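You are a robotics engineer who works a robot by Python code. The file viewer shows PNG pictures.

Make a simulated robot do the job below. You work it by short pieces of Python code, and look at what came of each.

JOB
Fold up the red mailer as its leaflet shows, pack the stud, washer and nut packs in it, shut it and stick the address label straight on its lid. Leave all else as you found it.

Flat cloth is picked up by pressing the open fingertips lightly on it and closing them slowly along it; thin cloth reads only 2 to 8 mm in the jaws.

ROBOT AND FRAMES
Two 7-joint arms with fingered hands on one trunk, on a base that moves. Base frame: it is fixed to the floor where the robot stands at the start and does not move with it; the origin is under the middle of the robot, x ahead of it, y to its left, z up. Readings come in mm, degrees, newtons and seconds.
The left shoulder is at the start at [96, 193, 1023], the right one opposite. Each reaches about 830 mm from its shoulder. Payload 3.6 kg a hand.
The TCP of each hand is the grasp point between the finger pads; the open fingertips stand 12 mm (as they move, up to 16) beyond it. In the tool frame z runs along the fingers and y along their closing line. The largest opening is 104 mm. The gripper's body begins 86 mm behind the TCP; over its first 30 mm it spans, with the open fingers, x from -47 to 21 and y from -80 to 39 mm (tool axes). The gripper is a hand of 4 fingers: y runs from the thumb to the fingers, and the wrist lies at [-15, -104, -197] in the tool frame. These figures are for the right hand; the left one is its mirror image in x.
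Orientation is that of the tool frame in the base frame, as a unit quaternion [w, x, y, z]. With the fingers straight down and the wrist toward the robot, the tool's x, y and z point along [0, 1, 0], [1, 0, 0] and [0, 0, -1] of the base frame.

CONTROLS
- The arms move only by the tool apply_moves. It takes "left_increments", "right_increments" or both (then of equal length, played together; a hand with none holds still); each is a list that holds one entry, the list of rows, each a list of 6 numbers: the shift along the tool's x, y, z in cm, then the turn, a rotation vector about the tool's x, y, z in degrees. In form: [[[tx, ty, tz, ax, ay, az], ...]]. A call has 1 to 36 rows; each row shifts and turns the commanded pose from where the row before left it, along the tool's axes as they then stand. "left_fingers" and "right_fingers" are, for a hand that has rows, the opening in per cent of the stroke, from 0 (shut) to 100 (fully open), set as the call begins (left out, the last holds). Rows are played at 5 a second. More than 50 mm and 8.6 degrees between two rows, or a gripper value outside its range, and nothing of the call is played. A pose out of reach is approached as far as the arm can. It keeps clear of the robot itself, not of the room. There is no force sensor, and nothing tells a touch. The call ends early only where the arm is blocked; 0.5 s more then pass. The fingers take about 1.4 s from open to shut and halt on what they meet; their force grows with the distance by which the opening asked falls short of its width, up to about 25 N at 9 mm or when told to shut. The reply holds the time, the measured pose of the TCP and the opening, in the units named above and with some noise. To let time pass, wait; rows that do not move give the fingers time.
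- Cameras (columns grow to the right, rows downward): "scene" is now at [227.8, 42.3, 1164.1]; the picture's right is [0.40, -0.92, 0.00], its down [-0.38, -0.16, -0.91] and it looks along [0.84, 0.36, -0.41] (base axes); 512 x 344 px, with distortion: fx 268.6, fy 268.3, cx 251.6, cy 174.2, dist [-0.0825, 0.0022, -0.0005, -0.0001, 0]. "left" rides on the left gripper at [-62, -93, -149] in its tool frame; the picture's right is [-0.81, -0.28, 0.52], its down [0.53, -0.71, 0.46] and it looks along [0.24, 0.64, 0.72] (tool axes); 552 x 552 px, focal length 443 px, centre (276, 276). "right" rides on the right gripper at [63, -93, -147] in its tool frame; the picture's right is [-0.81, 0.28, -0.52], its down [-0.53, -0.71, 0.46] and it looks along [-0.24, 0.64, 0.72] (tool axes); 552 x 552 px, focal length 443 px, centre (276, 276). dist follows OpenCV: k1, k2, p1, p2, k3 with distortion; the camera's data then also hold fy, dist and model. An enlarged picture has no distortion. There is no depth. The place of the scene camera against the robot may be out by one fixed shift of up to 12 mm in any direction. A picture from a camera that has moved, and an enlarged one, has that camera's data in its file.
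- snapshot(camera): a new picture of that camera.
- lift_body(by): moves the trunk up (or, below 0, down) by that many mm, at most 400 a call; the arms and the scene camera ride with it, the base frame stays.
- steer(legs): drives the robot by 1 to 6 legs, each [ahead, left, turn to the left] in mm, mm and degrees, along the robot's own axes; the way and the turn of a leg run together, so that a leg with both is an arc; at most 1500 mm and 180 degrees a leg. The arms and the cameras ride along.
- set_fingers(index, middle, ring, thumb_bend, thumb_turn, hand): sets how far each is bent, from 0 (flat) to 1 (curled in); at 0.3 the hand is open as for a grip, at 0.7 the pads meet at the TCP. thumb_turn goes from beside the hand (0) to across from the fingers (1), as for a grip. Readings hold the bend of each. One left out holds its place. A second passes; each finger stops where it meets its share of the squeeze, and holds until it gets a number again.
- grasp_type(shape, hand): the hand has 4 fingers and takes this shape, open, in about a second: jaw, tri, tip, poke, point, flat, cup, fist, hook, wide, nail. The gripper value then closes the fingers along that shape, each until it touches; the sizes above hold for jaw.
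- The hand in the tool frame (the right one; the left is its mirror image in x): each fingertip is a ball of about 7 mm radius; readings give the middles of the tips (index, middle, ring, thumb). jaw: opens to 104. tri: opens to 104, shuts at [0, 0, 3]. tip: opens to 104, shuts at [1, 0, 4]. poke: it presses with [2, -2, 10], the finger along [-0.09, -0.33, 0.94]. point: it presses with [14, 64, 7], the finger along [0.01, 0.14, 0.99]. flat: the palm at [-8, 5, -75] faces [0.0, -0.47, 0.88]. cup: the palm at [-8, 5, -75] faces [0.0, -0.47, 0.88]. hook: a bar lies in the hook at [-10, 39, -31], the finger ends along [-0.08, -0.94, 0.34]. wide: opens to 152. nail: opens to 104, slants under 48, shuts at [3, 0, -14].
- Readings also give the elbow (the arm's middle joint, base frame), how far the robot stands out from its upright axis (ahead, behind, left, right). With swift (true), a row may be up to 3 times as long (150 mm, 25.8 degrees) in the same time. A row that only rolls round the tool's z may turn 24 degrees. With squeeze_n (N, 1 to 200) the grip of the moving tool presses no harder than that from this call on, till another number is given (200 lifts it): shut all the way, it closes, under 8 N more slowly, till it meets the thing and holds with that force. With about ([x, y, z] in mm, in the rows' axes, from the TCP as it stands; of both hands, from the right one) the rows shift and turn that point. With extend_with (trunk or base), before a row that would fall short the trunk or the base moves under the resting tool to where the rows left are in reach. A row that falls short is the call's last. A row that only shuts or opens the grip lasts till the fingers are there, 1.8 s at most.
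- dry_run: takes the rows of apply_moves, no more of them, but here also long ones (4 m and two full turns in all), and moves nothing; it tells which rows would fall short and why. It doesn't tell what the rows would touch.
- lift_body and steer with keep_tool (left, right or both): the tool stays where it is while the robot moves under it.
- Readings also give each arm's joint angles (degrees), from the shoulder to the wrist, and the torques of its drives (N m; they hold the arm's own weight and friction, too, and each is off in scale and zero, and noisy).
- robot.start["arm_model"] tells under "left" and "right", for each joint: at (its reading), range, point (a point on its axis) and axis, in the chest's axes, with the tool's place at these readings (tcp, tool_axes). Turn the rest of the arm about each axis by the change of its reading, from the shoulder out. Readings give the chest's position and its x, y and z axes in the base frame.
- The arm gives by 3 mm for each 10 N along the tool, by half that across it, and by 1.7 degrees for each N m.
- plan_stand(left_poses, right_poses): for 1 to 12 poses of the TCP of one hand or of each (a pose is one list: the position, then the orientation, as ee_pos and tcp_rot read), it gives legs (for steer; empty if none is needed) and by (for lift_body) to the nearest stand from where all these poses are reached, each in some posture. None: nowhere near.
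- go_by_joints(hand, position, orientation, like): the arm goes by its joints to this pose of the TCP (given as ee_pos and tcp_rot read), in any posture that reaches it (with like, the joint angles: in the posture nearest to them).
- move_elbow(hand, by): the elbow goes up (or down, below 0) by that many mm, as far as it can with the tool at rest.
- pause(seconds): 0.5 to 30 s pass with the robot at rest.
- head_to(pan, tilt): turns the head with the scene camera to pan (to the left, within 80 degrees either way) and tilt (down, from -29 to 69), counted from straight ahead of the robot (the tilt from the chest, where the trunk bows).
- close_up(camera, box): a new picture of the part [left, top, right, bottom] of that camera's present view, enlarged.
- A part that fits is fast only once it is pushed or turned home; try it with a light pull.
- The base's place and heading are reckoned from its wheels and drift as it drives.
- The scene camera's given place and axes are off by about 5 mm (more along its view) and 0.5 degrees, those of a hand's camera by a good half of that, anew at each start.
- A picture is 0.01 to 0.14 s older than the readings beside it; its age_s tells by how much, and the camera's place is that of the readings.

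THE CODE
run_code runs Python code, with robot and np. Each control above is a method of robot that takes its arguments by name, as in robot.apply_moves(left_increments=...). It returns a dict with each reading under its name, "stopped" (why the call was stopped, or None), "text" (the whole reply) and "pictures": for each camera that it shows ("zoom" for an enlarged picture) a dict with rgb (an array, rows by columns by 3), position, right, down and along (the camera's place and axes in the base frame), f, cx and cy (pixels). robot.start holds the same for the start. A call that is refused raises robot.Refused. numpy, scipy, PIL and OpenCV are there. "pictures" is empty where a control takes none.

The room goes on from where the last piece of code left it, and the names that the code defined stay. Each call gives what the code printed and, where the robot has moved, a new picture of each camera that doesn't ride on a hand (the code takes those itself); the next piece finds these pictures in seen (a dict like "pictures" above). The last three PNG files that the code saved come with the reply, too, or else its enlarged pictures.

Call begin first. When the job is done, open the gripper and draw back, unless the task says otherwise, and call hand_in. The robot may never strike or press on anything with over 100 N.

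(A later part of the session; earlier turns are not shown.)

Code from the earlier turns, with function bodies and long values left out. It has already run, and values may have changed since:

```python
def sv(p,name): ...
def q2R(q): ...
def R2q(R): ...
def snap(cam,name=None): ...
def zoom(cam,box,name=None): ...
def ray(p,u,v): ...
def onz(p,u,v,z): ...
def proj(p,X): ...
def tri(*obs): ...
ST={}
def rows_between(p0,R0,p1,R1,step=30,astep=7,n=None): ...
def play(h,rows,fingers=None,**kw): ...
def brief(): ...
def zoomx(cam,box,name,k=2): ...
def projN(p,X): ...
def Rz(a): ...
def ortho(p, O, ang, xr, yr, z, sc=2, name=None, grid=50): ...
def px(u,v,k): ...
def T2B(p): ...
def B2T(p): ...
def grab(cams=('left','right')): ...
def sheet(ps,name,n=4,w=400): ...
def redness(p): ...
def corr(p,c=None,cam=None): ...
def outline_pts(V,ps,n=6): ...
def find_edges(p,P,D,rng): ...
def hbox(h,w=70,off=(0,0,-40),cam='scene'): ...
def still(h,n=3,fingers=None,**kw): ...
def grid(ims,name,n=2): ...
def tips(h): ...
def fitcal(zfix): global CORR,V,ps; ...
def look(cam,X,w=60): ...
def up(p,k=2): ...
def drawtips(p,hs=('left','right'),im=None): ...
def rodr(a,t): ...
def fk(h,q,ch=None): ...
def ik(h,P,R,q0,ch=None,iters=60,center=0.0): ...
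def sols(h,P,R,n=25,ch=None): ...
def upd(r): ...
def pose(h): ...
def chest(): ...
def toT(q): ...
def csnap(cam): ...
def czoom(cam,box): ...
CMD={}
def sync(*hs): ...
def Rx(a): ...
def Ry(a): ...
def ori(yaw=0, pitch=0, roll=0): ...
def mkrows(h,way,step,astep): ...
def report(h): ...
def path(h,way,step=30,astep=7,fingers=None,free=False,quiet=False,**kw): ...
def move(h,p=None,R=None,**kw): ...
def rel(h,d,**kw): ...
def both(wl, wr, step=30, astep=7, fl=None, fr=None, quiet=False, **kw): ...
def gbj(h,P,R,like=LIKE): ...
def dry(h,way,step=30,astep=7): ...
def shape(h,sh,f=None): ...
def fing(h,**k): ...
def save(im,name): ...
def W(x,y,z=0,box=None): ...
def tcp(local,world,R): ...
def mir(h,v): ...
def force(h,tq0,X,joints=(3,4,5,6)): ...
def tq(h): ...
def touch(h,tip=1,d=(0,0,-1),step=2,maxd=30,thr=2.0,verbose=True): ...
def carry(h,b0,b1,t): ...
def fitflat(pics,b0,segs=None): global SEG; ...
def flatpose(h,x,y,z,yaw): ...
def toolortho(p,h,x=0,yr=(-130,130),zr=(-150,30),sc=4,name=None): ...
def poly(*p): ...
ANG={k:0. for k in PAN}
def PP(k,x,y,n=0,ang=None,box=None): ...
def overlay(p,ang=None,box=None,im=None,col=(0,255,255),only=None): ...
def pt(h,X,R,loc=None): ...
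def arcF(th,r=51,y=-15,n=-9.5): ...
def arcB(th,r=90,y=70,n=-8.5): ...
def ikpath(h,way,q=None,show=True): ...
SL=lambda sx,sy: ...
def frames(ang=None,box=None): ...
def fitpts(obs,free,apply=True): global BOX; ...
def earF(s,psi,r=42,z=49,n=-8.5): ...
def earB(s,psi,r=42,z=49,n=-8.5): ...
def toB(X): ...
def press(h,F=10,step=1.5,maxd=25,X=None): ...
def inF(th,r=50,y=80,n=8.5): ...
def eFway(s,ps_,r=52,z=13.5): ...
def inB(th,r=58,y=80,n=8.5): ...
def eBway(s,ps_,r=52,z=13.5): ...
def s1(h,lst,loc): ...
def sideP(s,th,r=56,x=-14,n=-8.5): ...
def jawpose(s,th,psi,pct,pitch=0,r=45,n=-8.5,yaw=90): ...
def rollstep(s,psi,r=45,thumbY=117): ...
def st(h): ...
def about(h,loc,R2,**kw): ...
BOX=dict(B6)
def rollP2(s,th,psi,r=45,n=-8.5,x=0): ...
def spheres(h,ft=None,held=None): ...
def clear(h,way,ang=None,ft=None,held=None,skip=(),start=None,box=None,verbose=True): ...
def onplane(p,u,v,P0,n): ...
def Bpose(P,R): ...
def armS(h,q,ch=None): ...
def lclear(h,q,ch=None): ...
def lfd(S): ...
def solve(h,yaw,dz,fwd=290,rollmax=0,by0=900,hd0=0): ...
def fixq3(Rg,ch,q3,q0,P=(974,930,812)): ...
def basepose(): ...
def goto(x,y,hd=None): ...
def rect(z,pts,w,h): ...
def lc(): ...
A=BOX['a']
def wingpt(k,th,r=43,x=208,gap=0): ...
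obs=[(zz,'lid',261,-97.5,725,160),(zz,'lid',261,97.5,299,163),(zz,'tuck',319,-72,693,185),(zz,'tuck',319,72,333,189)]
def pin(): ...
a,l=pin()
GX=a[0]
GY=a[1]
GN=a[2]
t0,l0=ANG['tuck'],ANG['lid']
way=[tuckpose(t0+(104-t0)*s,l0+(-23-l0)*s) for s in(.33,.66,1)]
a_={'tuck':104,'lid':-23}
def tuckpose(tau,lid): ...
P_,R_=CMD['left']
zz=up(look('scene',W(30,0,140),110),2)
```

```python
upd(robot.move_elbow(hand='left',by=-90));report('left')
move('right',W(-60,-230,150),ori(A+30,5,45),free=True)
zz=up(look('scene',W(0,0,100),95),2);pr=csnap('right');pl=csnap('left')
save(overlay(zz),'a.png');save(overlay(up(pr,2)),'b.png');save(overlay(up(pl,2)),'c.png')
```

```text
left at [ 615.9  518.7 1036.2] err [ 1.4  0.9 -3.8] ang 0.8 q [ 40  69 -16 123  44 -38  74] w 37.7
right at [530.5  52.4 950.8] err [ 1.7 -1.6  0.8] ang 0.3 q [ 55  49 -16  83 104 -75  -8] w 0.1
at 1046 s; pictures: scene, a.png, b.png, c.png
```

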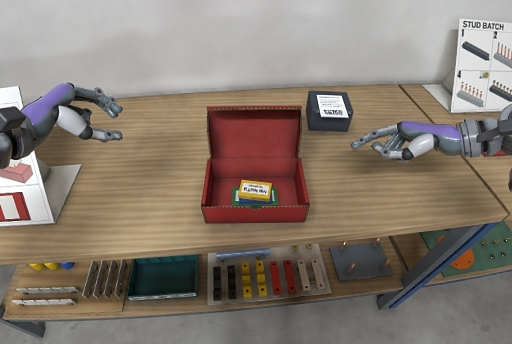

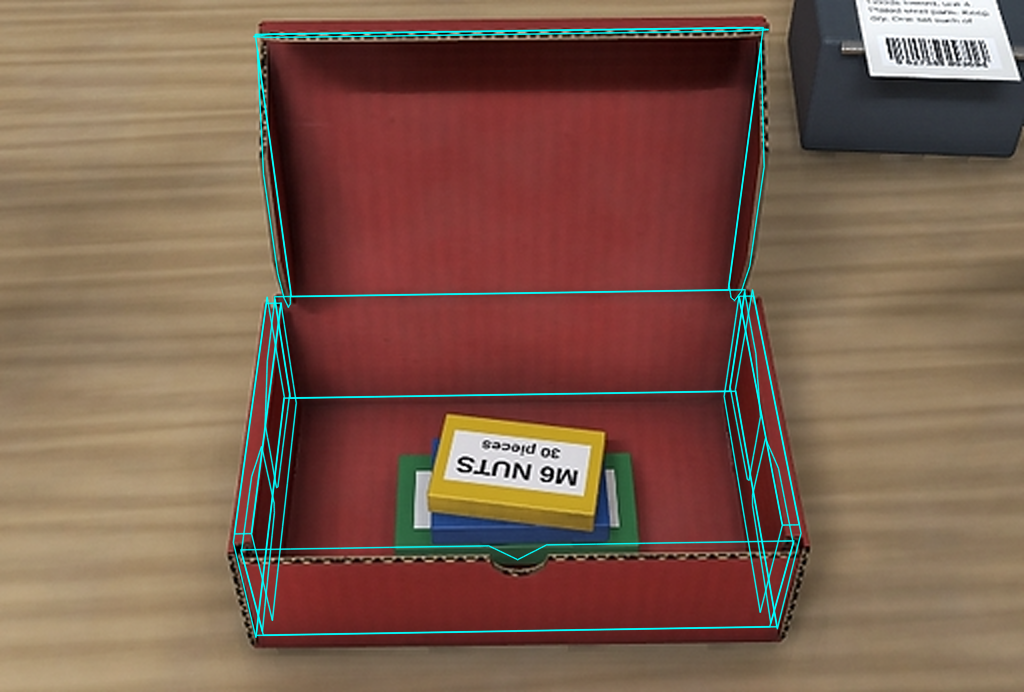

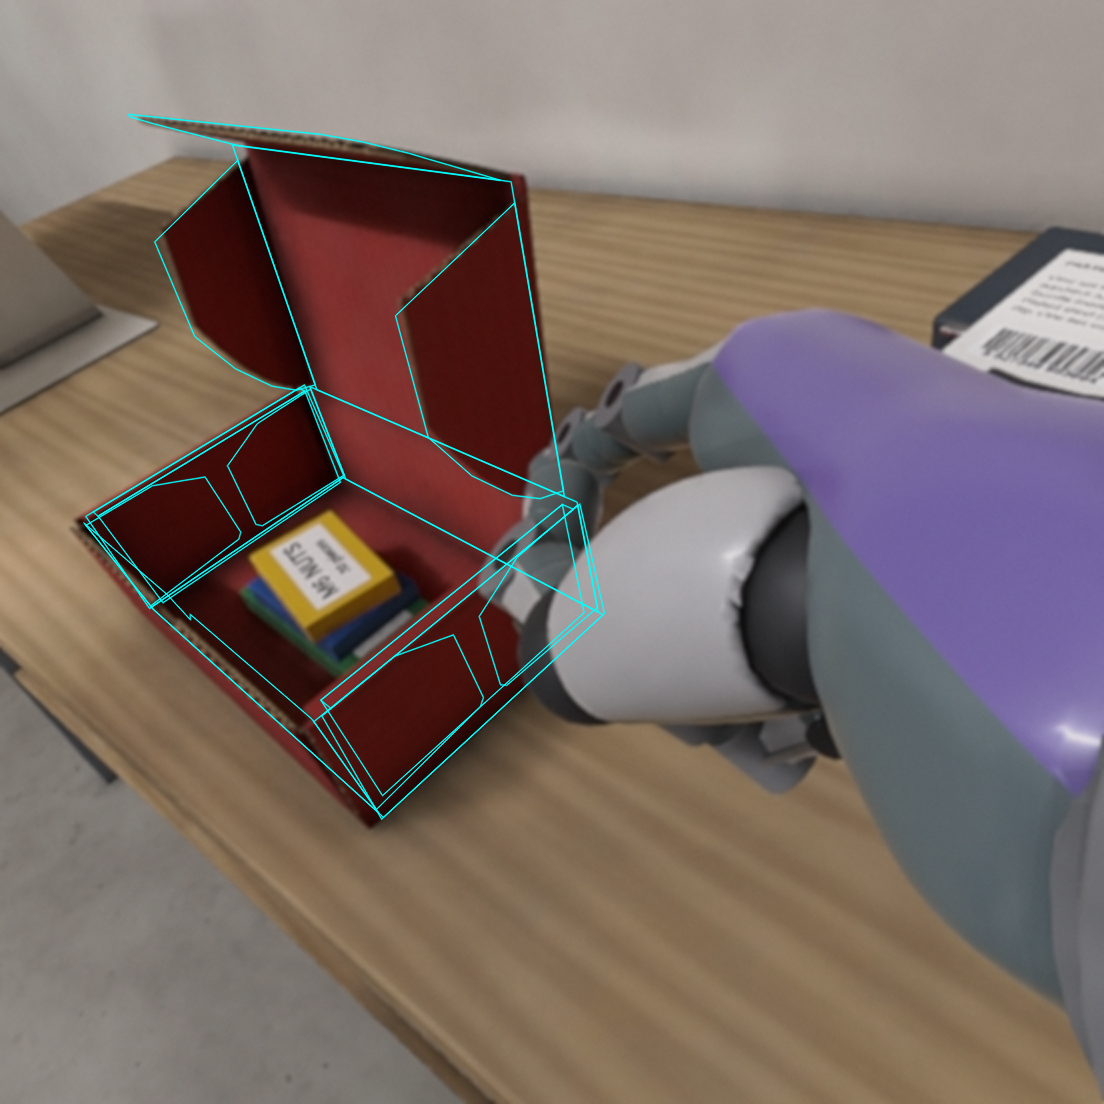

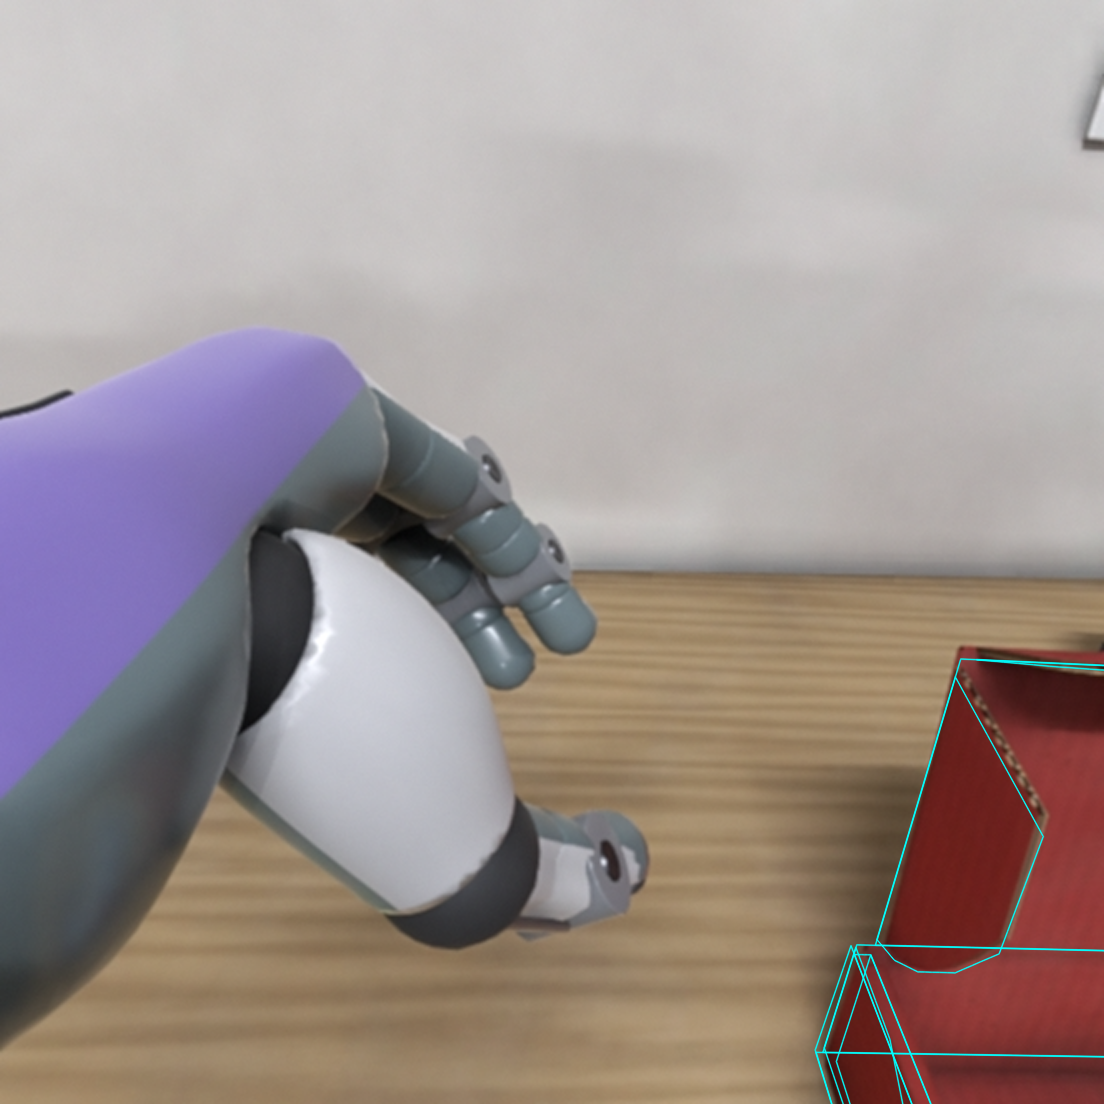

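```python
pr2=up(pr,2);pl2=up(pl,2)
obs=[(zz,'base',-66.5,108,255,644),(zz,'base',-66.5,-108,781,638),(zz,'lid',261,97.5,261,25),(zz,'lid',261,-97.5,765,20),(zz,'tuck',319,72,305,39),(zz,'tuck',319,-72,720,34),
(zz,'front',-131,11,492,558),(zz,'front',-131,-11,545,557),(pr2,'base',-66.5,-108,372,823),(pr2,'lid',261,-97.5,521,179),(pr2,'wR',234.5,-152.7,399,309),(pr2,'wL',234.5,152.7,161,238),(pl2,'lid',261,97.5,961,650),(pl2,'wL',234.5,152.7,1046,818),(pr2,'front',-131,-11,216,661),(pr2,'tuck',319,72,135,116),(zz,'lid',131,-97.5,737,295),(zz,'lid',131,97.5,290,300),(pl2,'lid',131,97.5,880,944)]
fitpts(obs,['box','lid','tuck','front','back','wL','wR']);A=BOX['a']
print(toB(PP('lid',131,0)),toB(PP('front',-131,40)))
grid([overlay(zz),overlay(pr2)[:900]],'a.png',2)
```

```text
{'lid': -1.7, 'tuck': 66.6, 'front': 86.2, 'back': 85.3, 'wL': 96.6, 'wR': 97.3} {'c': [606.6, 275.8], 'a': -5.7} res [ 3.7  3.1  4.3  2.8  4.4  4.2  2.4  6.4  6.4  1.9  3.4  2.5  3.7  5.5 51.6  5.1  5.8  5.   3.8]
[71.7  0.  65.5] [-70.8  40.   65.6]
at 1046 s; pictures: none, as the robot has not moved
```

```python
obs2=[o for i,o in enumerate(obs) if i!=14]
fitpts(obs2,['box','lid','tuck','front','back','wL','wR']);A=BOX['a']
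print(toB(PP('lid',131,0)),toB(PP('front',-131,40)))
save(overlay(zz),'a.png')
c1=look('right',W(-66,-104,50),50);c2=look('left',W(66,104,55),50);c3=look('scene',W(66,-104,60),22);c4=look('scene',W(66,104,60),22)
grid([c1['rgb'],c2['rgb'],c3['rgb'],c4['rgb']],'b.png',2)
```

```text
{'lid': -2.3, 'tuck': 66.7, 'front': 85.4, 'back': 85.8, 'wL': 97.5, 'wR': 95.3} {'c': [606.6, 276.7], 'a': -6.1} res [2.1 2.4 3.6 4.1 2.8 2.2 3.3 2.1 3.7 1.4 1.5 3.4 4.  3.7 5.  5.6 4.3 3.4]
[71.3  0.  65.6] [-71.7  40.   65.5]
at 1046 s; pictures: a.png, b.png
```

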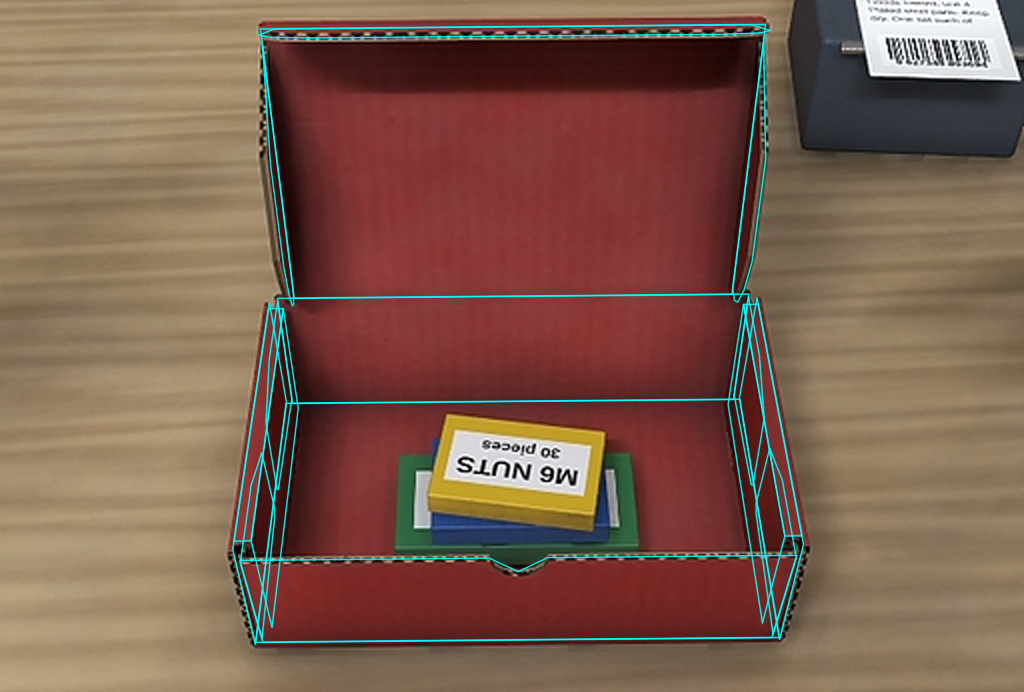

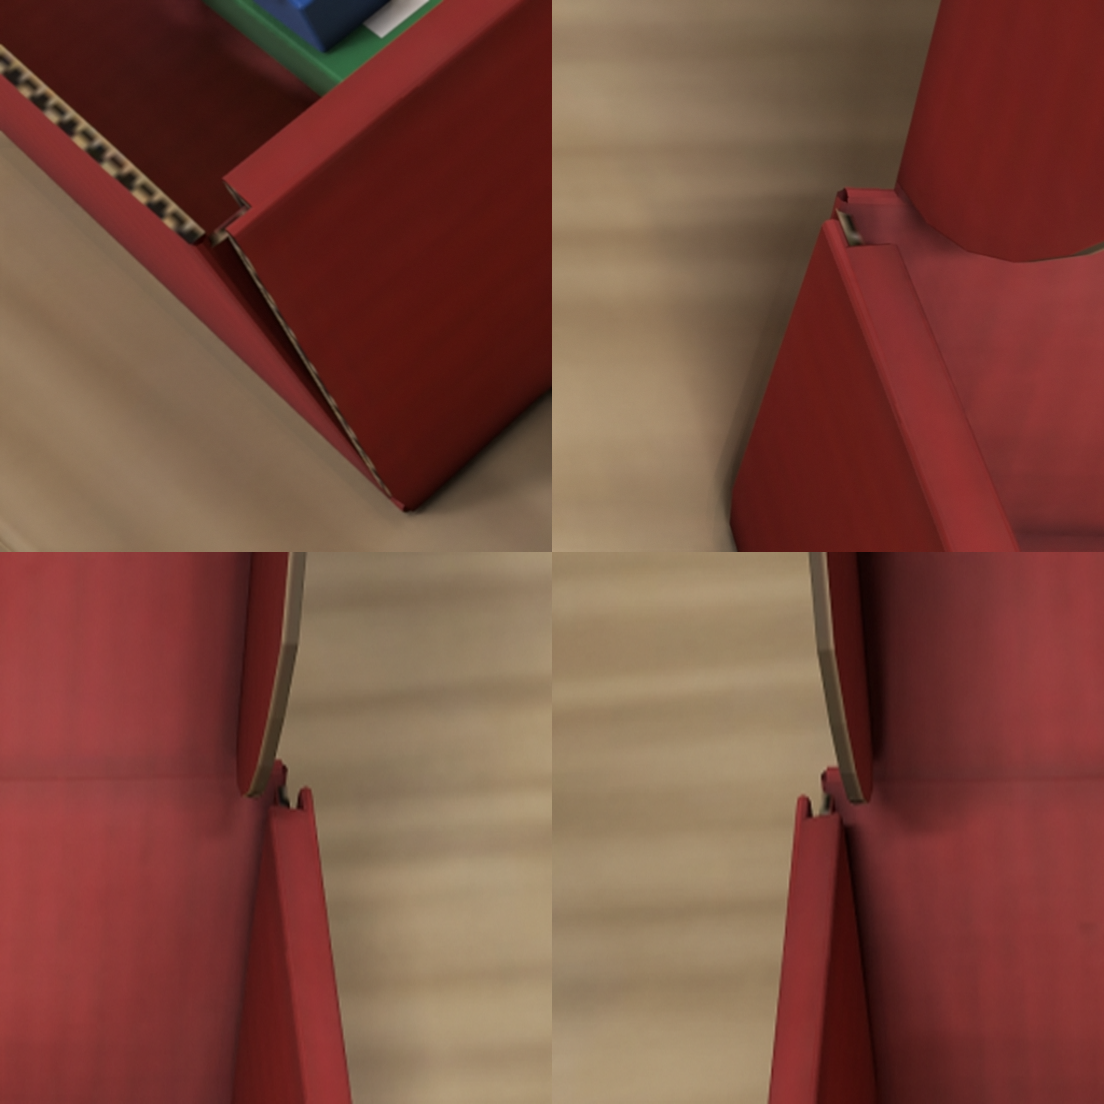

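```python
shape('left','point',0)
locR=np.array(ST['right_fingertips'][0]);locL=np.array(ST['left_fingertips'][0]);print(locR,locL)
B0=ANG['back']
def cfg(phi,tau):
    b=np.interp(phi,[50,90],[88,B0]);return {'back':b,'lid':180-b-phi,'tuck':tau}
def rp(phi,tau,d=35,gap=0,Y=-3):
    return pt('right',PP('tuck',261+d,Y,-(8.3+gap),ang=cfg(phi,tau)),ori(A+35,np.interp(phi,[25,96],[45,15])),locR)
RLl=ori(A-70,18)
def lp(phi,L=55,gap=0,Y=15):
    return pt('left',PP('lid',131+L,Y,-(8.3+gap),ang=cfg(phi,90)),RLl,locL)
PH=[(96.5,67),(92,74),(85,80),(78,84),(70,87),(62,88),(55,88),(48,88),(42,88),(36,88)]
wr=[(W(-10,-130,260),ori(A+35,15,15)),rp(96.5,67,gap=35),rp(96.5,67,gap=10)]
clear('right',wr);dry('right',wr+[rp(*p) for p in PH]+[rp(28,106),rp(20,104)])
for p in PH[::3]+[(28,106),(20,104)]:
    w=rp(*p);print(p,toB(w[0]+w[1]@locR),clear('right',[w],ang=cfg(*p),start=w,verbose=False),clear('right',[w],ang=cfg(*p),start=w,skip=['tuck'],verbose=False),'tip',toB(PP('tuck',319,0,ang=cfg(*p))))
wl=[lp(36,gap=60),lp(36,gap=10)]
clear('left',wl,ang=cfg(36,88));dry('left',wl+[lp(20),lp(0)]);q=ikpath('left',wl);print(lfd(armS('left',q)).min())
```

```text
[14.2 62.   0.2] [-14.   63.4  -0.8]
right clear [(36.2, 'f0', 'tuck', 0.74), (34.9, 'f0', 'tuck', 1.0), (9.9, 'f0', 'tuck', 1.0)]
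every row is in reach
right fingertips at the last pose, as now bent (base frame): [[455.0, 407.0, 877.0], [406.0, 328.0, 868.0], [411.0, 313.0, 870.0], [421.0, 381.0, 873.0]]
(96.5, 67) [ 59.6  -3.  219.2] [(0.2, 'f0', 'tuck', 1.0)] [(27.7, 'f0', 'lid', 0.0)] tip [ 35.5   0.  223.3]
(78, 84) [  7.8  -3.  197.4] [(0.2, 'f0', 'tuck', 1.0)] [(27.7, 'f0', 'lid', 0.0)] tip [-14.2   0.  186.7]
(55, 88) [-39.4  -3.  160.1] [(0.2, 'f0', 'tuck', 1.0)] [(27.2, 'f0', 'lid', 1.0)] tip [-54.1   0.  140.6]
(36, 88) [-64.5  -3.  119.7] [(0.2, 'f0', 'tuck', 1.0)] [(25.0, 'f0', 'lid', 0.0)] tip [-72.1  -0.   96.4]
(28, 106) [-61.4  -3.   94.2] [(0.2, 'f0', 'tuck', 1.0)] [(18.3, 'f0', 'lid', 1.0)] tip [-58.1   0.   70. ]
(20, 104) [-65.3  -3.   76.2] [(0.2, 'f0', 'tuck', 1.0)] [(5.1, 'f2', 'front', 1.0)] tip [-59.5   0.   52.5]
left clear [(60.1, 'f0', 'lid', 1.0), (10.1, 'f0', 'lid', 1.0)]
every row is in reach
left fingertips at the last pose, as now bent (base frame): [[528.0, 436.0, 870.0], [510.0, 522.0, 902.0], [521.0, 533.0, 906.0], [506.0, 469.0, 886.0]]
[ 81.  30. -46.  70.  94. -62. -52.] 0.0 0.0 [ 390.6  634.1 1052.2]
[ 71.  30. -40.  77.  88. -62. -51.] 0.0 0.0 [ 363.2  641.9 1016.2]
185.8330206932527
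at 1048 s; pictures: scene
```

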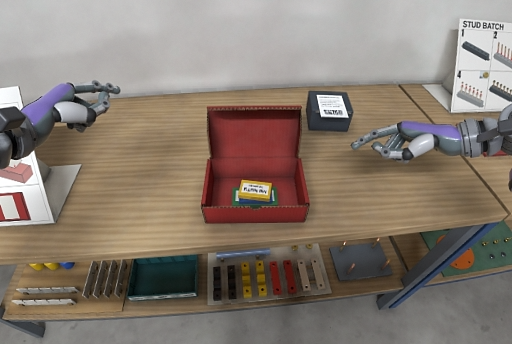

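```python
def rp(phi,tau,d=35,gap=0,Y=-3):
    return pt('right',PP('tuck',261+d,Y,-(8.3+gap),ang=cfg(phi,tau)),ori(A+np.interp(phi,[25,96],[22,35]),np.interp(phi,[25,96],[42,15])),locR)
path('right',wr,free=True)
move('right',*rp(96.5,67,gap=4),free=True)
path('right',[rp(*p) for p in PH[:4]],step=8)
z1=look('scene',W(0,0,100),95)
path('right',[rp(*p) for p in PH[4:7]],step=8)
z2=look('scene',W(0,0,100),95);pl=csnap('left')
grid([overlay(z1,cfg(*PH[3])),overlay(z2,cfg(*PH[6]))],'a.png',2);save(overlay(up(z2,2),cfg(*PH[6])),'b.png')
```

```text
right at [ 623.7  224.7 1011.4] err [-1.1 -0.8 -0.6] ang 0.5 q [ 78  32 -42 106  48 -69  16] w 0.1
right at [ 621.4  227.2 1005.6] err [-0.5  1.4 -1.2] ang 0.5 q [ 77  32 -42 106  47 -70  17] w 0.1
right at [568.8 234.4 977.1] err [ 0.6 -0.8  2.6] ang 0.5 q [ 63  37 -41 123  32 -64  28] w 96.0
right at [522.1 244.6 929.6] err [-0.4 -0.6  0.9] ang 0.4 q [ 43  38 -41 132   7 -54  36] w 0.0
at 1056 s; pictures: scene, a.png, b.png
```

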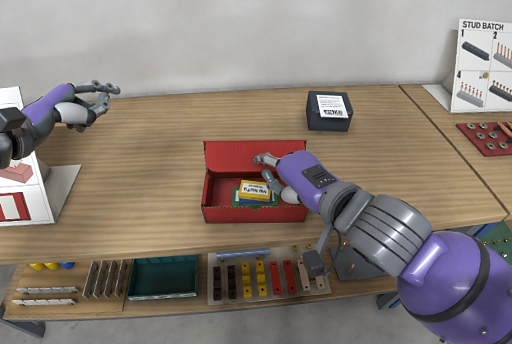

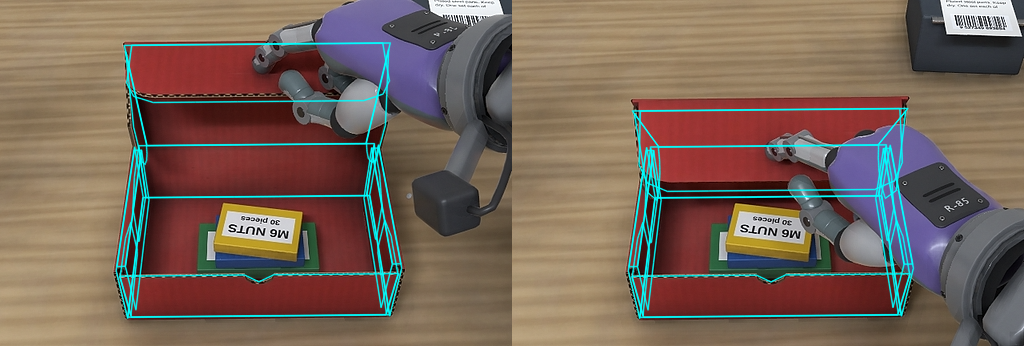

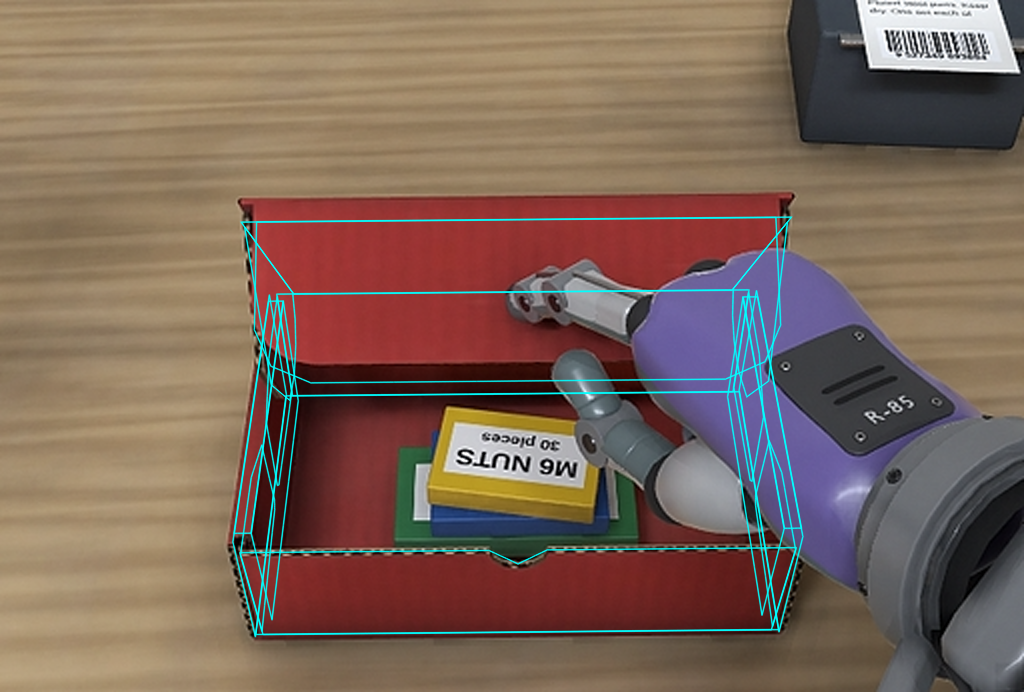

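```python
zz=up(z2,2);ANG.update(cfg(58,88))
obs=[(zz,'lid',261,97.5,239,200),(zz,'lid',261,-97.5,794,195),(zz,'tuck',319,72,307,365)]
fitpts(obs,['lid','tuck'])
def ptin(k,X):
    F=frames()[k];return F[0].T@(X-F[1])
print(ptin('tuck',tips('right')[0]))
phi=180-ANG['back']-ANG['lid'];print(phi)
wl=[pt('left',PP('lid',201,15,-50)+Rz(A)@[0,120,40],RLl,locL),lp(phi,L=70,gap=40),lp(phi,L=70,gap=8)]
c=clear('left',wl);dry('left',wl)
assert min(x[0] for x in c)>4
path('left',wl,free=True)
move('left',*lp(phi,L=70,gap=0),step=4)
z2=look('scene',W(0,0,100),95);pl=csnap('left');pr=csnap('right')
grid([overlay(z2),overlay(pl),overlay(pr)],'a.png',3)
```

```text
{'lid': 34.3, 'tuck': 91.9} {'c': [606.6, 276.7], 'a': -6.1} res [2.7 4.3 5. ]
[301.9  -3.6 -10.7]
58.17306850579299
left clear [(72.1, 'f0', 'lid', 1.0), (30.2, 'th', 'lid', 1.0), (-1.7, 'th', 'lid', 1.0)]
every row is in reach
left fingertips at the last pose, as now bent (base frame): [[561.0, 442.0, 928.0], [543.0, 527.0, 961.0], [554.0, 538.0, 965.0], [539.0, 474.0, 945.0]]
Traceback (most recent call last):
  File "code184", line 10, in <module>
    assert min(x[0] for x in c)>4
           ^^^^^^^^^^^^^^^^^^^^^^
AssertionError
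at 1056 s; pictures: scene
```

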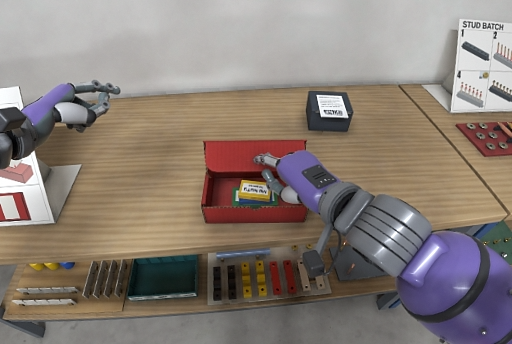

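```python
def RLf(phi): return Rz(A)@Ry(max(0,phi-25)*0.5)@ori(np.interp(phi,[25,58],[-78,-88]),12)
def lp(phi,L=55,gap=0,Y=20):
    return pt('left',PP('lid',131+L,Y,-(8.3+gap),ang=cfg(phi,90)),RLf(phi),locL)
wl=[pt('left',PP('lid',201,15,-50)+Rz(A)@[0,120,40],ori(A-70,15),locL),lp(phi,L=70,gap=40),lp(phi,L=70,gap=8)]
c=clear('left',wl);r=dry('left',wl+[lp(40,L=70),lp(20,L=70),lp(0,L=70)]);q=ikpath('left',wl);print(lfd(armS('left',q)).min())
assert min(x[0] for x in c)>4 and 'every row' in r['text'] and lfd(armS('left',q)).min()>30
path('left',wl,free=True)
move('left',*lp(phi,L=70,gap=0),step=4)
z2=look('scene',W(0,0,100),95);pl=csnap('left');pr=csnap('right')
grid([overlay(z2),overlay(pl),overlay(pr)],'a.png',3)
```

```text
left clear [(72.1, 'f0', 'lid', 1.0), (39.4, 'f0', 'lid', 1.0), (7.4, 'f0', 'lid', 1.0)]
left hand would fall short: row 2, 3 (row 2: the arm is stretched; short by 51.0 mm and 10.0 degrees; another posture of the arm reaches the last pose; with extend_with the robot looks for a place from which the rows are in reach)
left fingertips at the last pose, as now bent (base frame): [[512.0, 440.0, 870.0], [508.0, 523.0, 911.0], [520.0, 532.0, 915.0], [496.0, 472.0, 890.0]]
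[ 87.  35. -38.  59.  97. -78. -61.] 0.0 0.0 [ 391.3  664.2 1087.7]
[106.   4. -38.   3.  86. -95. -83.] 42.2 2.0 [ 442.5  493.5 1165.2]
[104.   4. -34.   3.  82. -94. -85.] 19.8 1.0 [ 441.4  495.  1154.8]
197.37166378669878
Traceback (most recent call last):
  File "code185", line 6, in <module>
    assert min(x[0] for x in c)>4 and 'every row' in r['text'] and lfd(armS('left',q)).min()>30
           ^^^^^^^^^^^^^^^^^^^^^^^^^^^^^^^^^^^^^^^^^^^^^^^^^^^^^^^^^^^^^^^^^^^^^^^^^^^^^^^^^^^^
AssertionError
at 1056 s; pictures: scene
```

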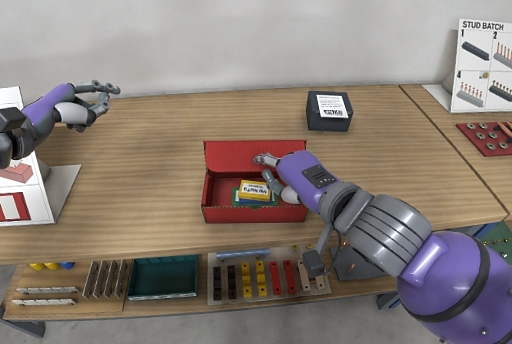

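```python
fing('left',thumb_bend=0.35,thumb_turn=1.0);print(ST['left_fingertips'])
locL=np.array(ST['left_fingertips'][0])
def RLf(phi): return ori(A-74,18)
def lp(phi,L=55,gap=0,Y=25):
    return pt('left',PP('lid',131+L,Y,-(8.3+gap),ang=cfg(phi,90)),RLf(phi),locL)
wl=[pt('left',PP('lid',201,15,-50)+Rz(A)@[0,120,40],ori(A-70,15),locL),lp(phi,L=70,gap=30),lp(phi,L=70,gap=8)]
c=clear('left',wl);r=dry('left',wl+[lp(40,L=70),lp(20,L=70),lp(0,L=70)]);q=ikpath('left',wl);print(lfd(armS('left',q)).min())
for p in(58,40,25,10,0):
    w=lp(p,L=70);print(p,clear('left',[w],ang=cfg(p,100),start=w,verbose=False),clear('left',[w],ang=cfg(p,100),start=w,skip=['lid'],verbose=False))
assert min(x[0] for x in c)>4 and 'every row' in r['text'] and lfd(armS('left',q)).min()>30
path('left',wl,free=True)
move('left',*lp(phi,L=70,gap=0),step=4)
z2=look('scene',W(0,0,100),95);pl=csnap('left');pr=csnap('right')
grid([overlay(z2),overlay(pl),overlay(pr)],'a.png',3)
```

```text
[[-13.5, 62.0, 0.3], [9.6, -6.6, -57.0], [25.5, -10.2, -62.2], [-1.8, -49.7, 4.1]]
left clear [(72.1, 'f0', 'lid', 1.0), (23.6, 'th', 'lid', 1.0), (8.1, 'f0', 'lid', 1.0)]
every row is in reach
left fingertips at the last pose, as now bent (base frame): [[512.0, 444.0, 871.0], [499.0, 530.0, 904.0], [511.0, 540.0, 907.0], [479.0, 545.0, 833.0]]
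[ 87.  35. -38.  59.  97. -77. -61.] 0.0 0.0 [ 391.4  664.2 1088.1]
[ 80.  25. -38.  62.  91. -70. -60.] 0.0 0.0 [ 393.5  612.1 1046.8]
[ 76.  27. -37.  69.  90. -69. -58.] 0.0 0.0 [ 379.6  625.2 1032.1]
177.41061104838775
58 [(0.1, 'f0', 'lid', 0.0)] [(17.3, 'f1', 'wL', 0.0)]
40 [(0.1, 'f0', 'lid', 0.0)] [(16.2, 'th', 'pL', 0.0)]
25 [(0.1, 'f0', 'lid', 0.0)] [(13.0, 'th', 'sL', 0.0)]
10 [(0.1, 'f0', 'lid', 0.0)] [(13.0, 'th', 'sL', 0.0)]
0 [(0.1, 'f0', 'lid', 0.0)] [(13.0, 'th', 'sL', 0.0)]
left at [659.3 355.7 910.7] err [ 0.9 -1.5 -4.2] ang 1.0 q [ 79  30 -45  67  97 -65 -58] w 101.1
left at [652.4 358.  910.3] err [ 0.8  0.1 -0.4] ang 0.6 q [ 78  31 -45  70  96 -64 -57] w 101.1
at 1063 s; pictures: scene, a.png
```

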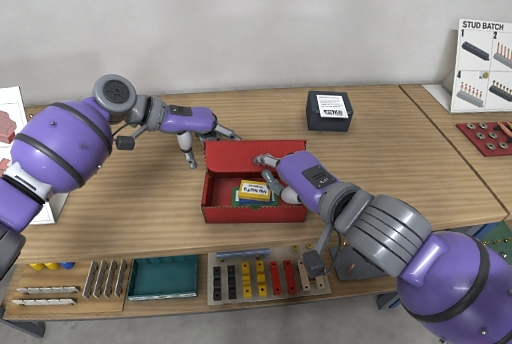

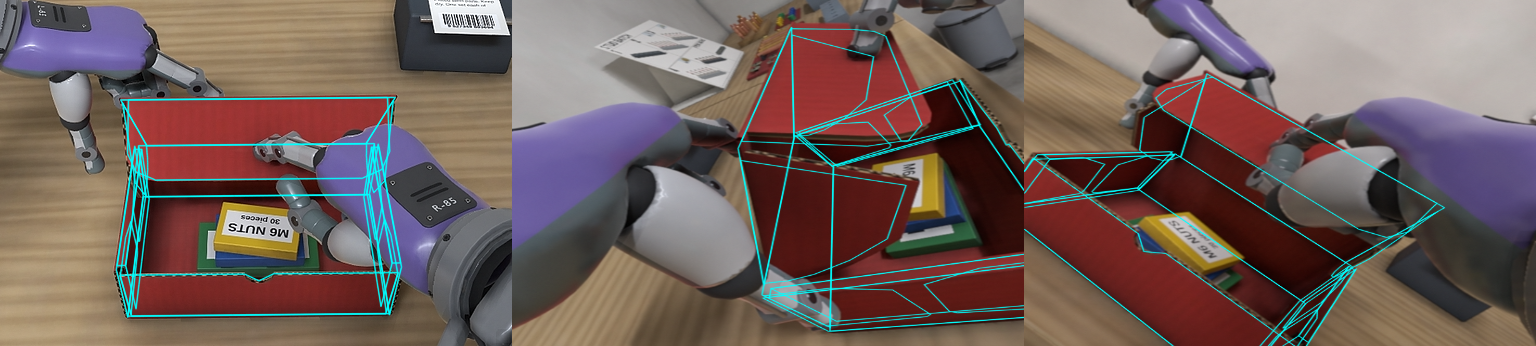

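```python
def rp(phi,tau,d=35,gap=0,Y=-3):
    return pt('right',PP('tuck',261+d,Y,-(8.3+gap),ang=cfg(phi,tau)),ori(A+np.interp(phi,[25,58],[32,28]),np.interp(phi,[25,96],[42,15])),locR)
ph=[53,48,43,38,34]
wl=[lp(p,L=70) for p in ph];wr=[rp(p,88,d=40,gap=1.5) for p in ph]
r=dry('right',wr+[rp(34,70,d=33,gap=3),rp(28,106,d=33),rp(21,104,d=33)])
for p in[(34,88),(28,106),(21,104)]:
    w=rp(*p,d=33);print(p,clear('right',[w],ang=cfg(*p),start=w,skip=['tuck'],verbose=False))
assert 'every row' in r['text']
both(wl,wr,step=6)
ANG.update(cfg(34,88))
zz=up(look('scene',W(0,0,80),80),2);pl=csnap('left');pr=csnap('right')
save(overlay(zz),'a.png');grid([overlay(pl),overlay(pr)],'b.png',2)
```

```text
every row is in reach
right fingertips at the last pose, as now bent (base frame): [[456.0, 408.0, 882.0], [402.0, 331.0, 877.0], [407.0, 316.0, 880.0], [421.0, 383.0, 880.0]]
(34, 88) [(21.7, 'f0', 'lid', 0.0)]
(28, 106) [(15.4, 'f0', 'lid', 1.0)]
(21, 104) [(11.9, 'f0', 'front', 1.0)]
left at [627.1 361.5 891.4] err [-0.6  1.1 -1.5] ang 0.5 q [ 74  34 -46  77  97 -61 -56] w 101.8
right at [498.  247.7 873.6] err [-0.1 -0.3  0.3] ang 0.2 q [ 27  38 -38 126  -7 -30  38] w 96.2
at 1066 s; pictures: scene, a.png, b.png
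```

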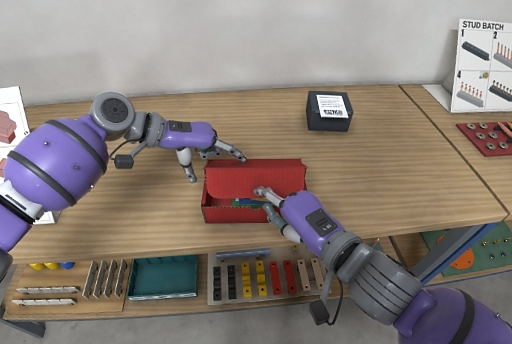

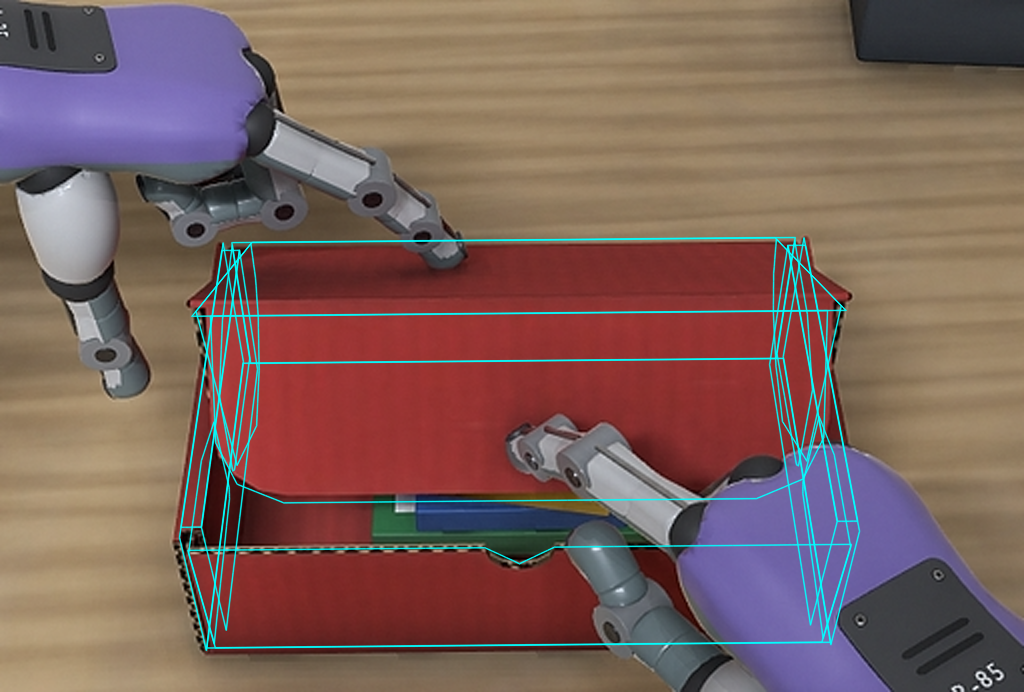

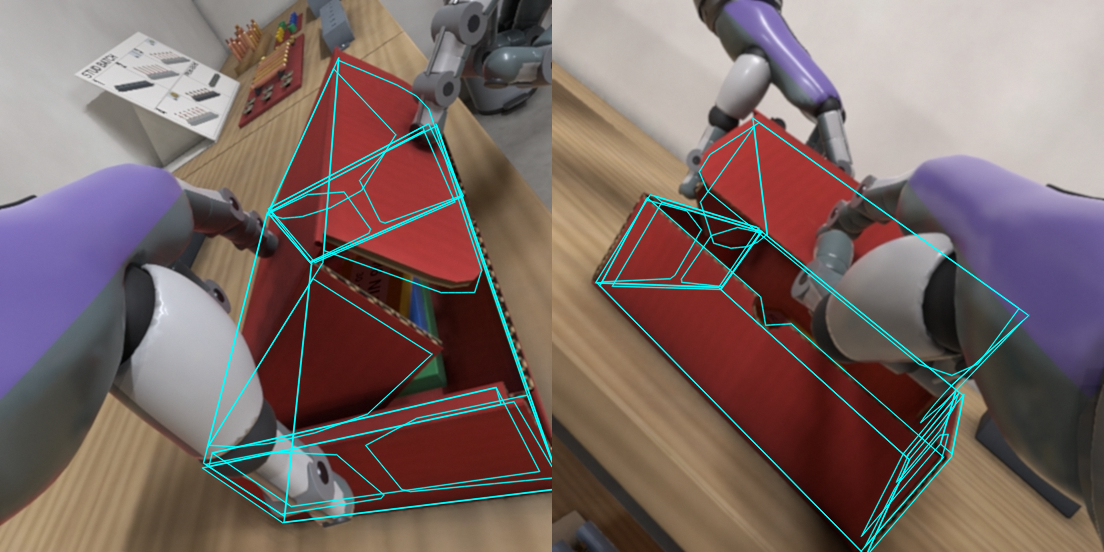

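```python
seq=[(32,94),(30,99),(28,103)]
both([lp(p-1.5,L=70) for p,t in seq],[rp(p,t,d=40,gap=1) for p,t in seq],step=4)
ANG.update(cfg(28,103))
zz=up(look('scene',W(0,0,80),80),2);pl=look('left',W(-60,60,75),130)
save(overlay(zz),'a.png');grid([pl['rgb'],overlay(pl)],'b.png',2)
```

```text
left at [621.8 361.8 884.6] err [-0.3  0.8 -0.9] ang 0.7 q [ 72  35 -46  79  96 -60 -56] w 102.4
right at [505.  247.8 850.6] err [0.1 0.2 0.5] ang 0.4 q [ 25  36 -36 120 -10 -22  38] w 96.2
at 1068 s; pictures: scene, a.png, b.png
```

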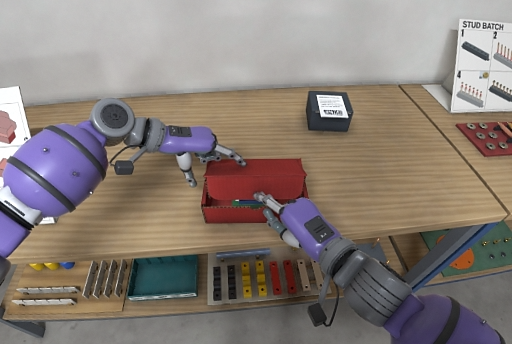

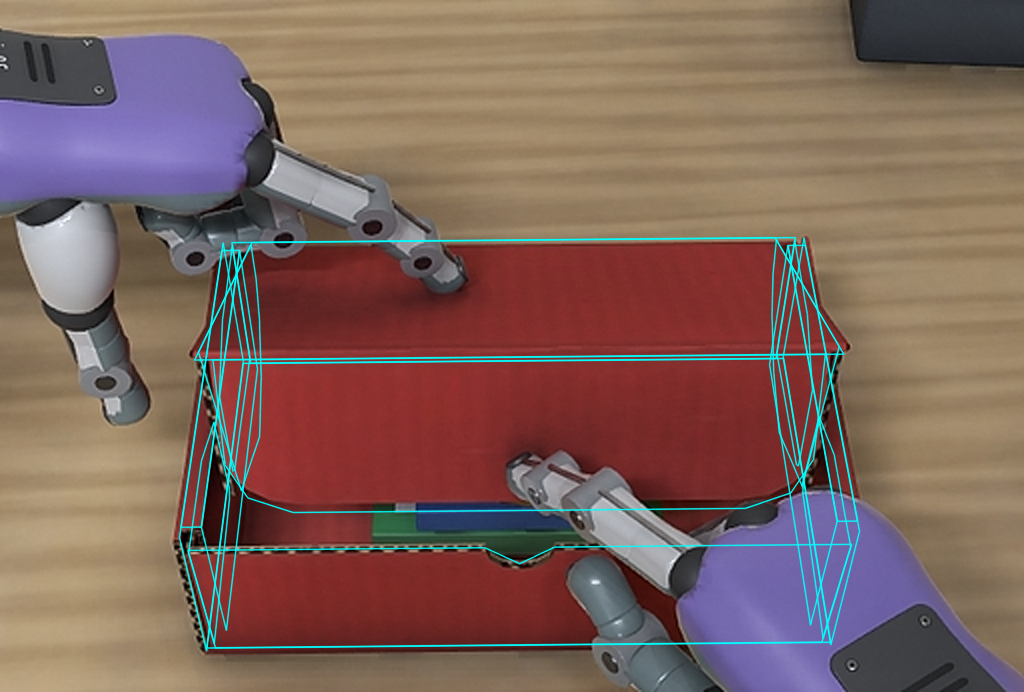

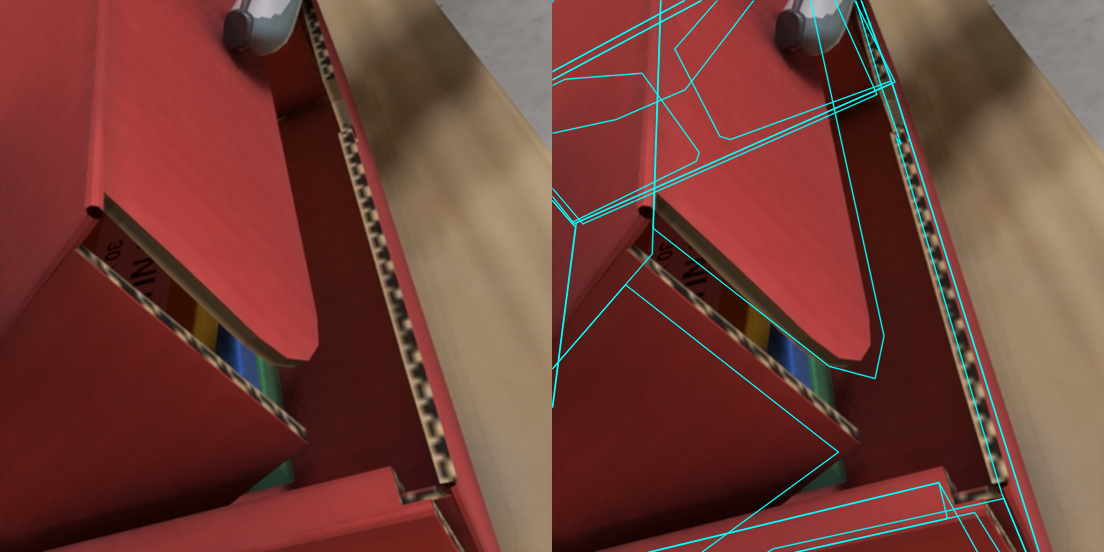

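```python
seq=[(25,102),(22,100)]
both([lp(p-1.5,L=70) for p,t in seq],[rp(p,t,d=39,gap=1) for p,t in seq],step=4)
move('left',*lp(18.5,L=70),step=3)
p1=look('left',W(-60,60,75),130)
rel('right',Rz(A)@[-22,-12,22],step=8)
p2=look('left',W(-60,60,75),130)
path('left',[lp(p,L=70) for p in(14,10,6)],step=4)
p3=look('left',W(-60,60,75),130)
zz=up(look('scene',W(0,0,80),80),2)
ANG.update(cfg(7,90))
save(overlay(zz),'a.png');grid([p1['rgb'],p2['rgb'],p3['rgb']],'b.png',3)
```

```text
left at [617.  362.1 878.9] err [-1.4  0.7 -0.2] ang 0.5 q [ 71  35 -46  79  96 -59 -56] w 102.4
right at [501.7 248.8 836.6] err [-0.6  0.7 -0.3] ang 0.2 q [ 22  34 -35 117 -13 -17  38] w 0.0
left at [617.2 363.5 878.1] err [-0.2  1.9  1.2] ang 0.6 q [ 71  35 -46  79  96 -59 -56] w 103.2
right at [480.5 238.5 858.6] err [ 1.4 -0.  -0.3] ang 0.2 q [ 18  38 -32 124 -12 -20  39] w 96.0
left at [612.9 363.3 862.6] err [0.5 1.2 0.2] ang 0.7 q [ 69  35 -45  79  96 -58 -58] w 103.5
at 1073 s; pictures: scene, a.png, b.png
```

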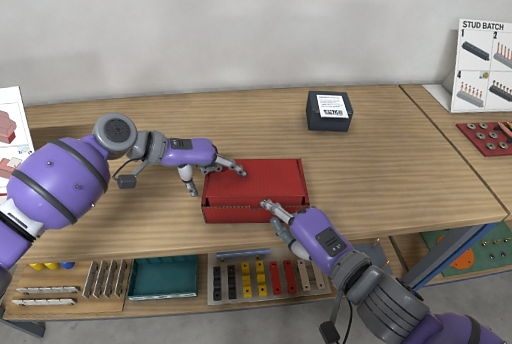

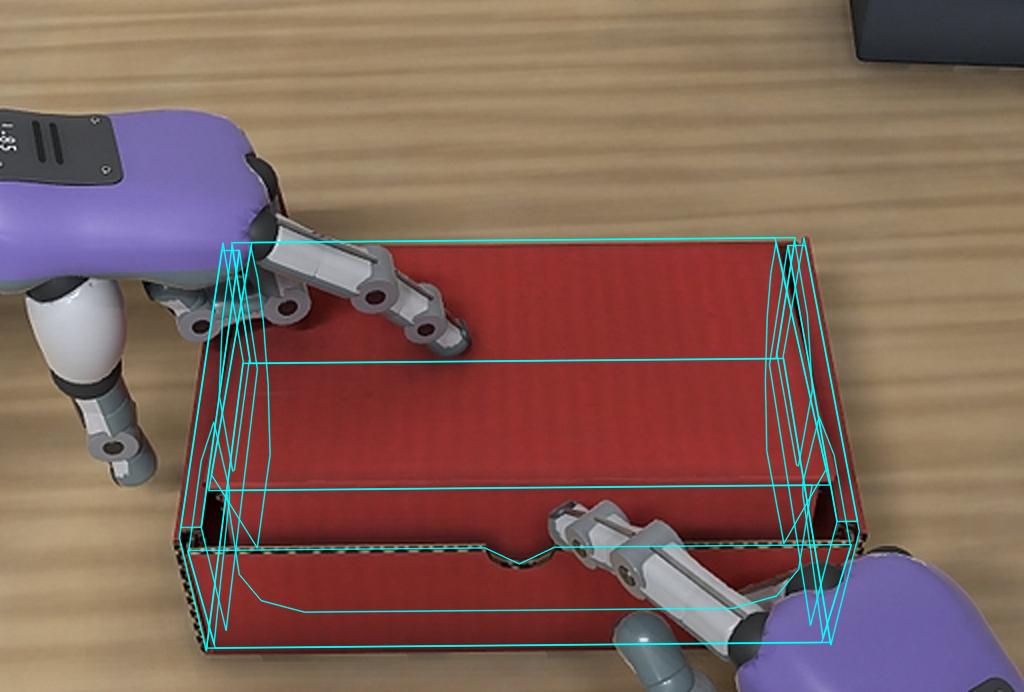

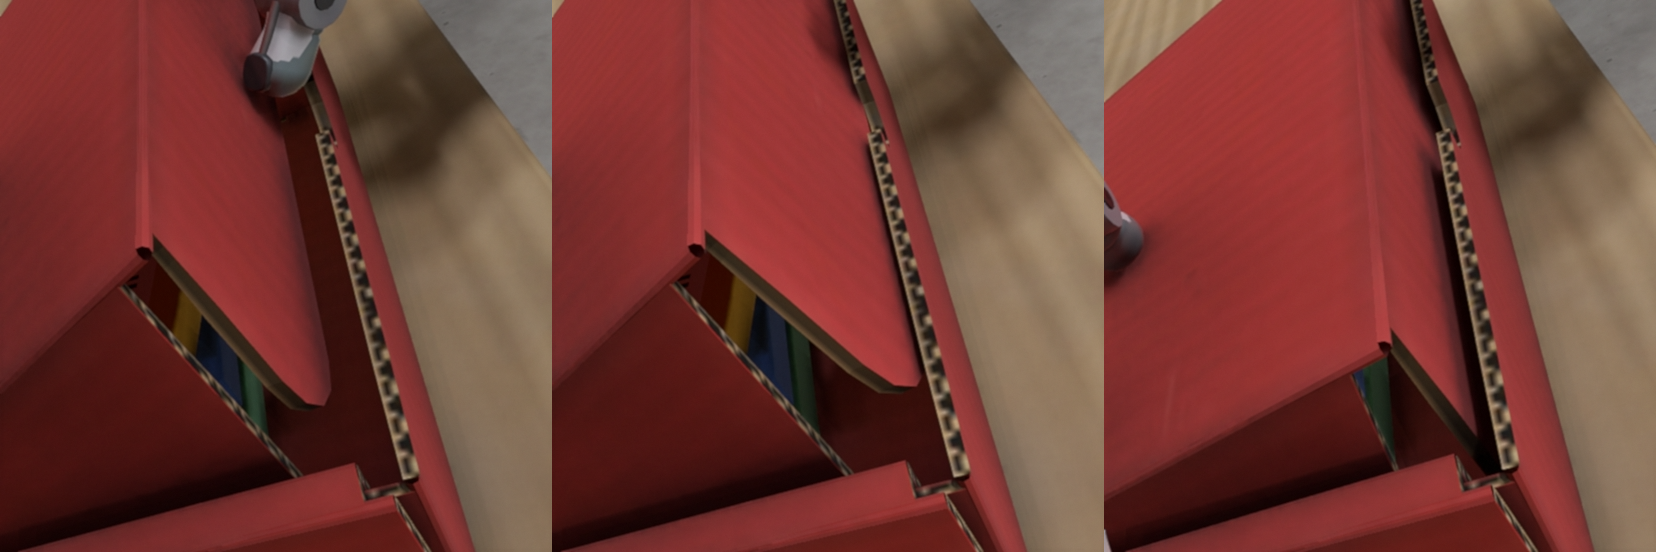

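```python
rel('right',Rz(A)@[0,-60,30])
t0=tq('left')
for p in(3,1,-1,-2.5):
    move('left',*lp(p,L=70),step=3,quiet=True);print(p,toB(tips('left')[0]),force('left',t0,tips('left')[0]))
p1=look('left',W(-60,60,65),130)
rel('left',[0,0,4],step=2)
p2=look('left',W(-60,60,65),130)
rel('left',[0,0,6],step=2)
upd(robot.pause(seconds=1))
p3=look('left',W(-60,60,65),130)
zz=up(look('scene',W(0,0,60),80),2)
ANG.update(cfg(0,88))
save(overlay(zz,only=['lid','front','base']),'a.png');grid([p1['rgb'],p2['rgb'],p3['rgb']],'b.png',3)
```

```text
right at [473.  179.3 890.3] err [0.2 0.4 1.4] ang 0.2 q [ 14  50 -24 129  -5 -16  43] w 96.0
3 [ 3.  23.2 81. ] [-0.  -0.2 -0.2]
1 [ 2.4 22.5 77.9] [-0.3  0.3 -0. ]
-1 [ 1.  22.5 75.1] [ 0.1  0.5 -0.2]
-2.5 [ 1.3 23.4 73.1] [-0.4  0.2 -0.6]
left at [608.4 362.2 855.3] err [-2.5 -0.  -0.8] ang 0.5 q [ 68  35 -46  79  96 -58 -58] w 101.6
left at [609.5 363.3 860.8] err [-1.4  1.  -1.3] ang 0.5 q [ 69  36 -46  80  96 -58 -57] w 101.2
at 1080 s; pictures: scene, a.png, b.png
```

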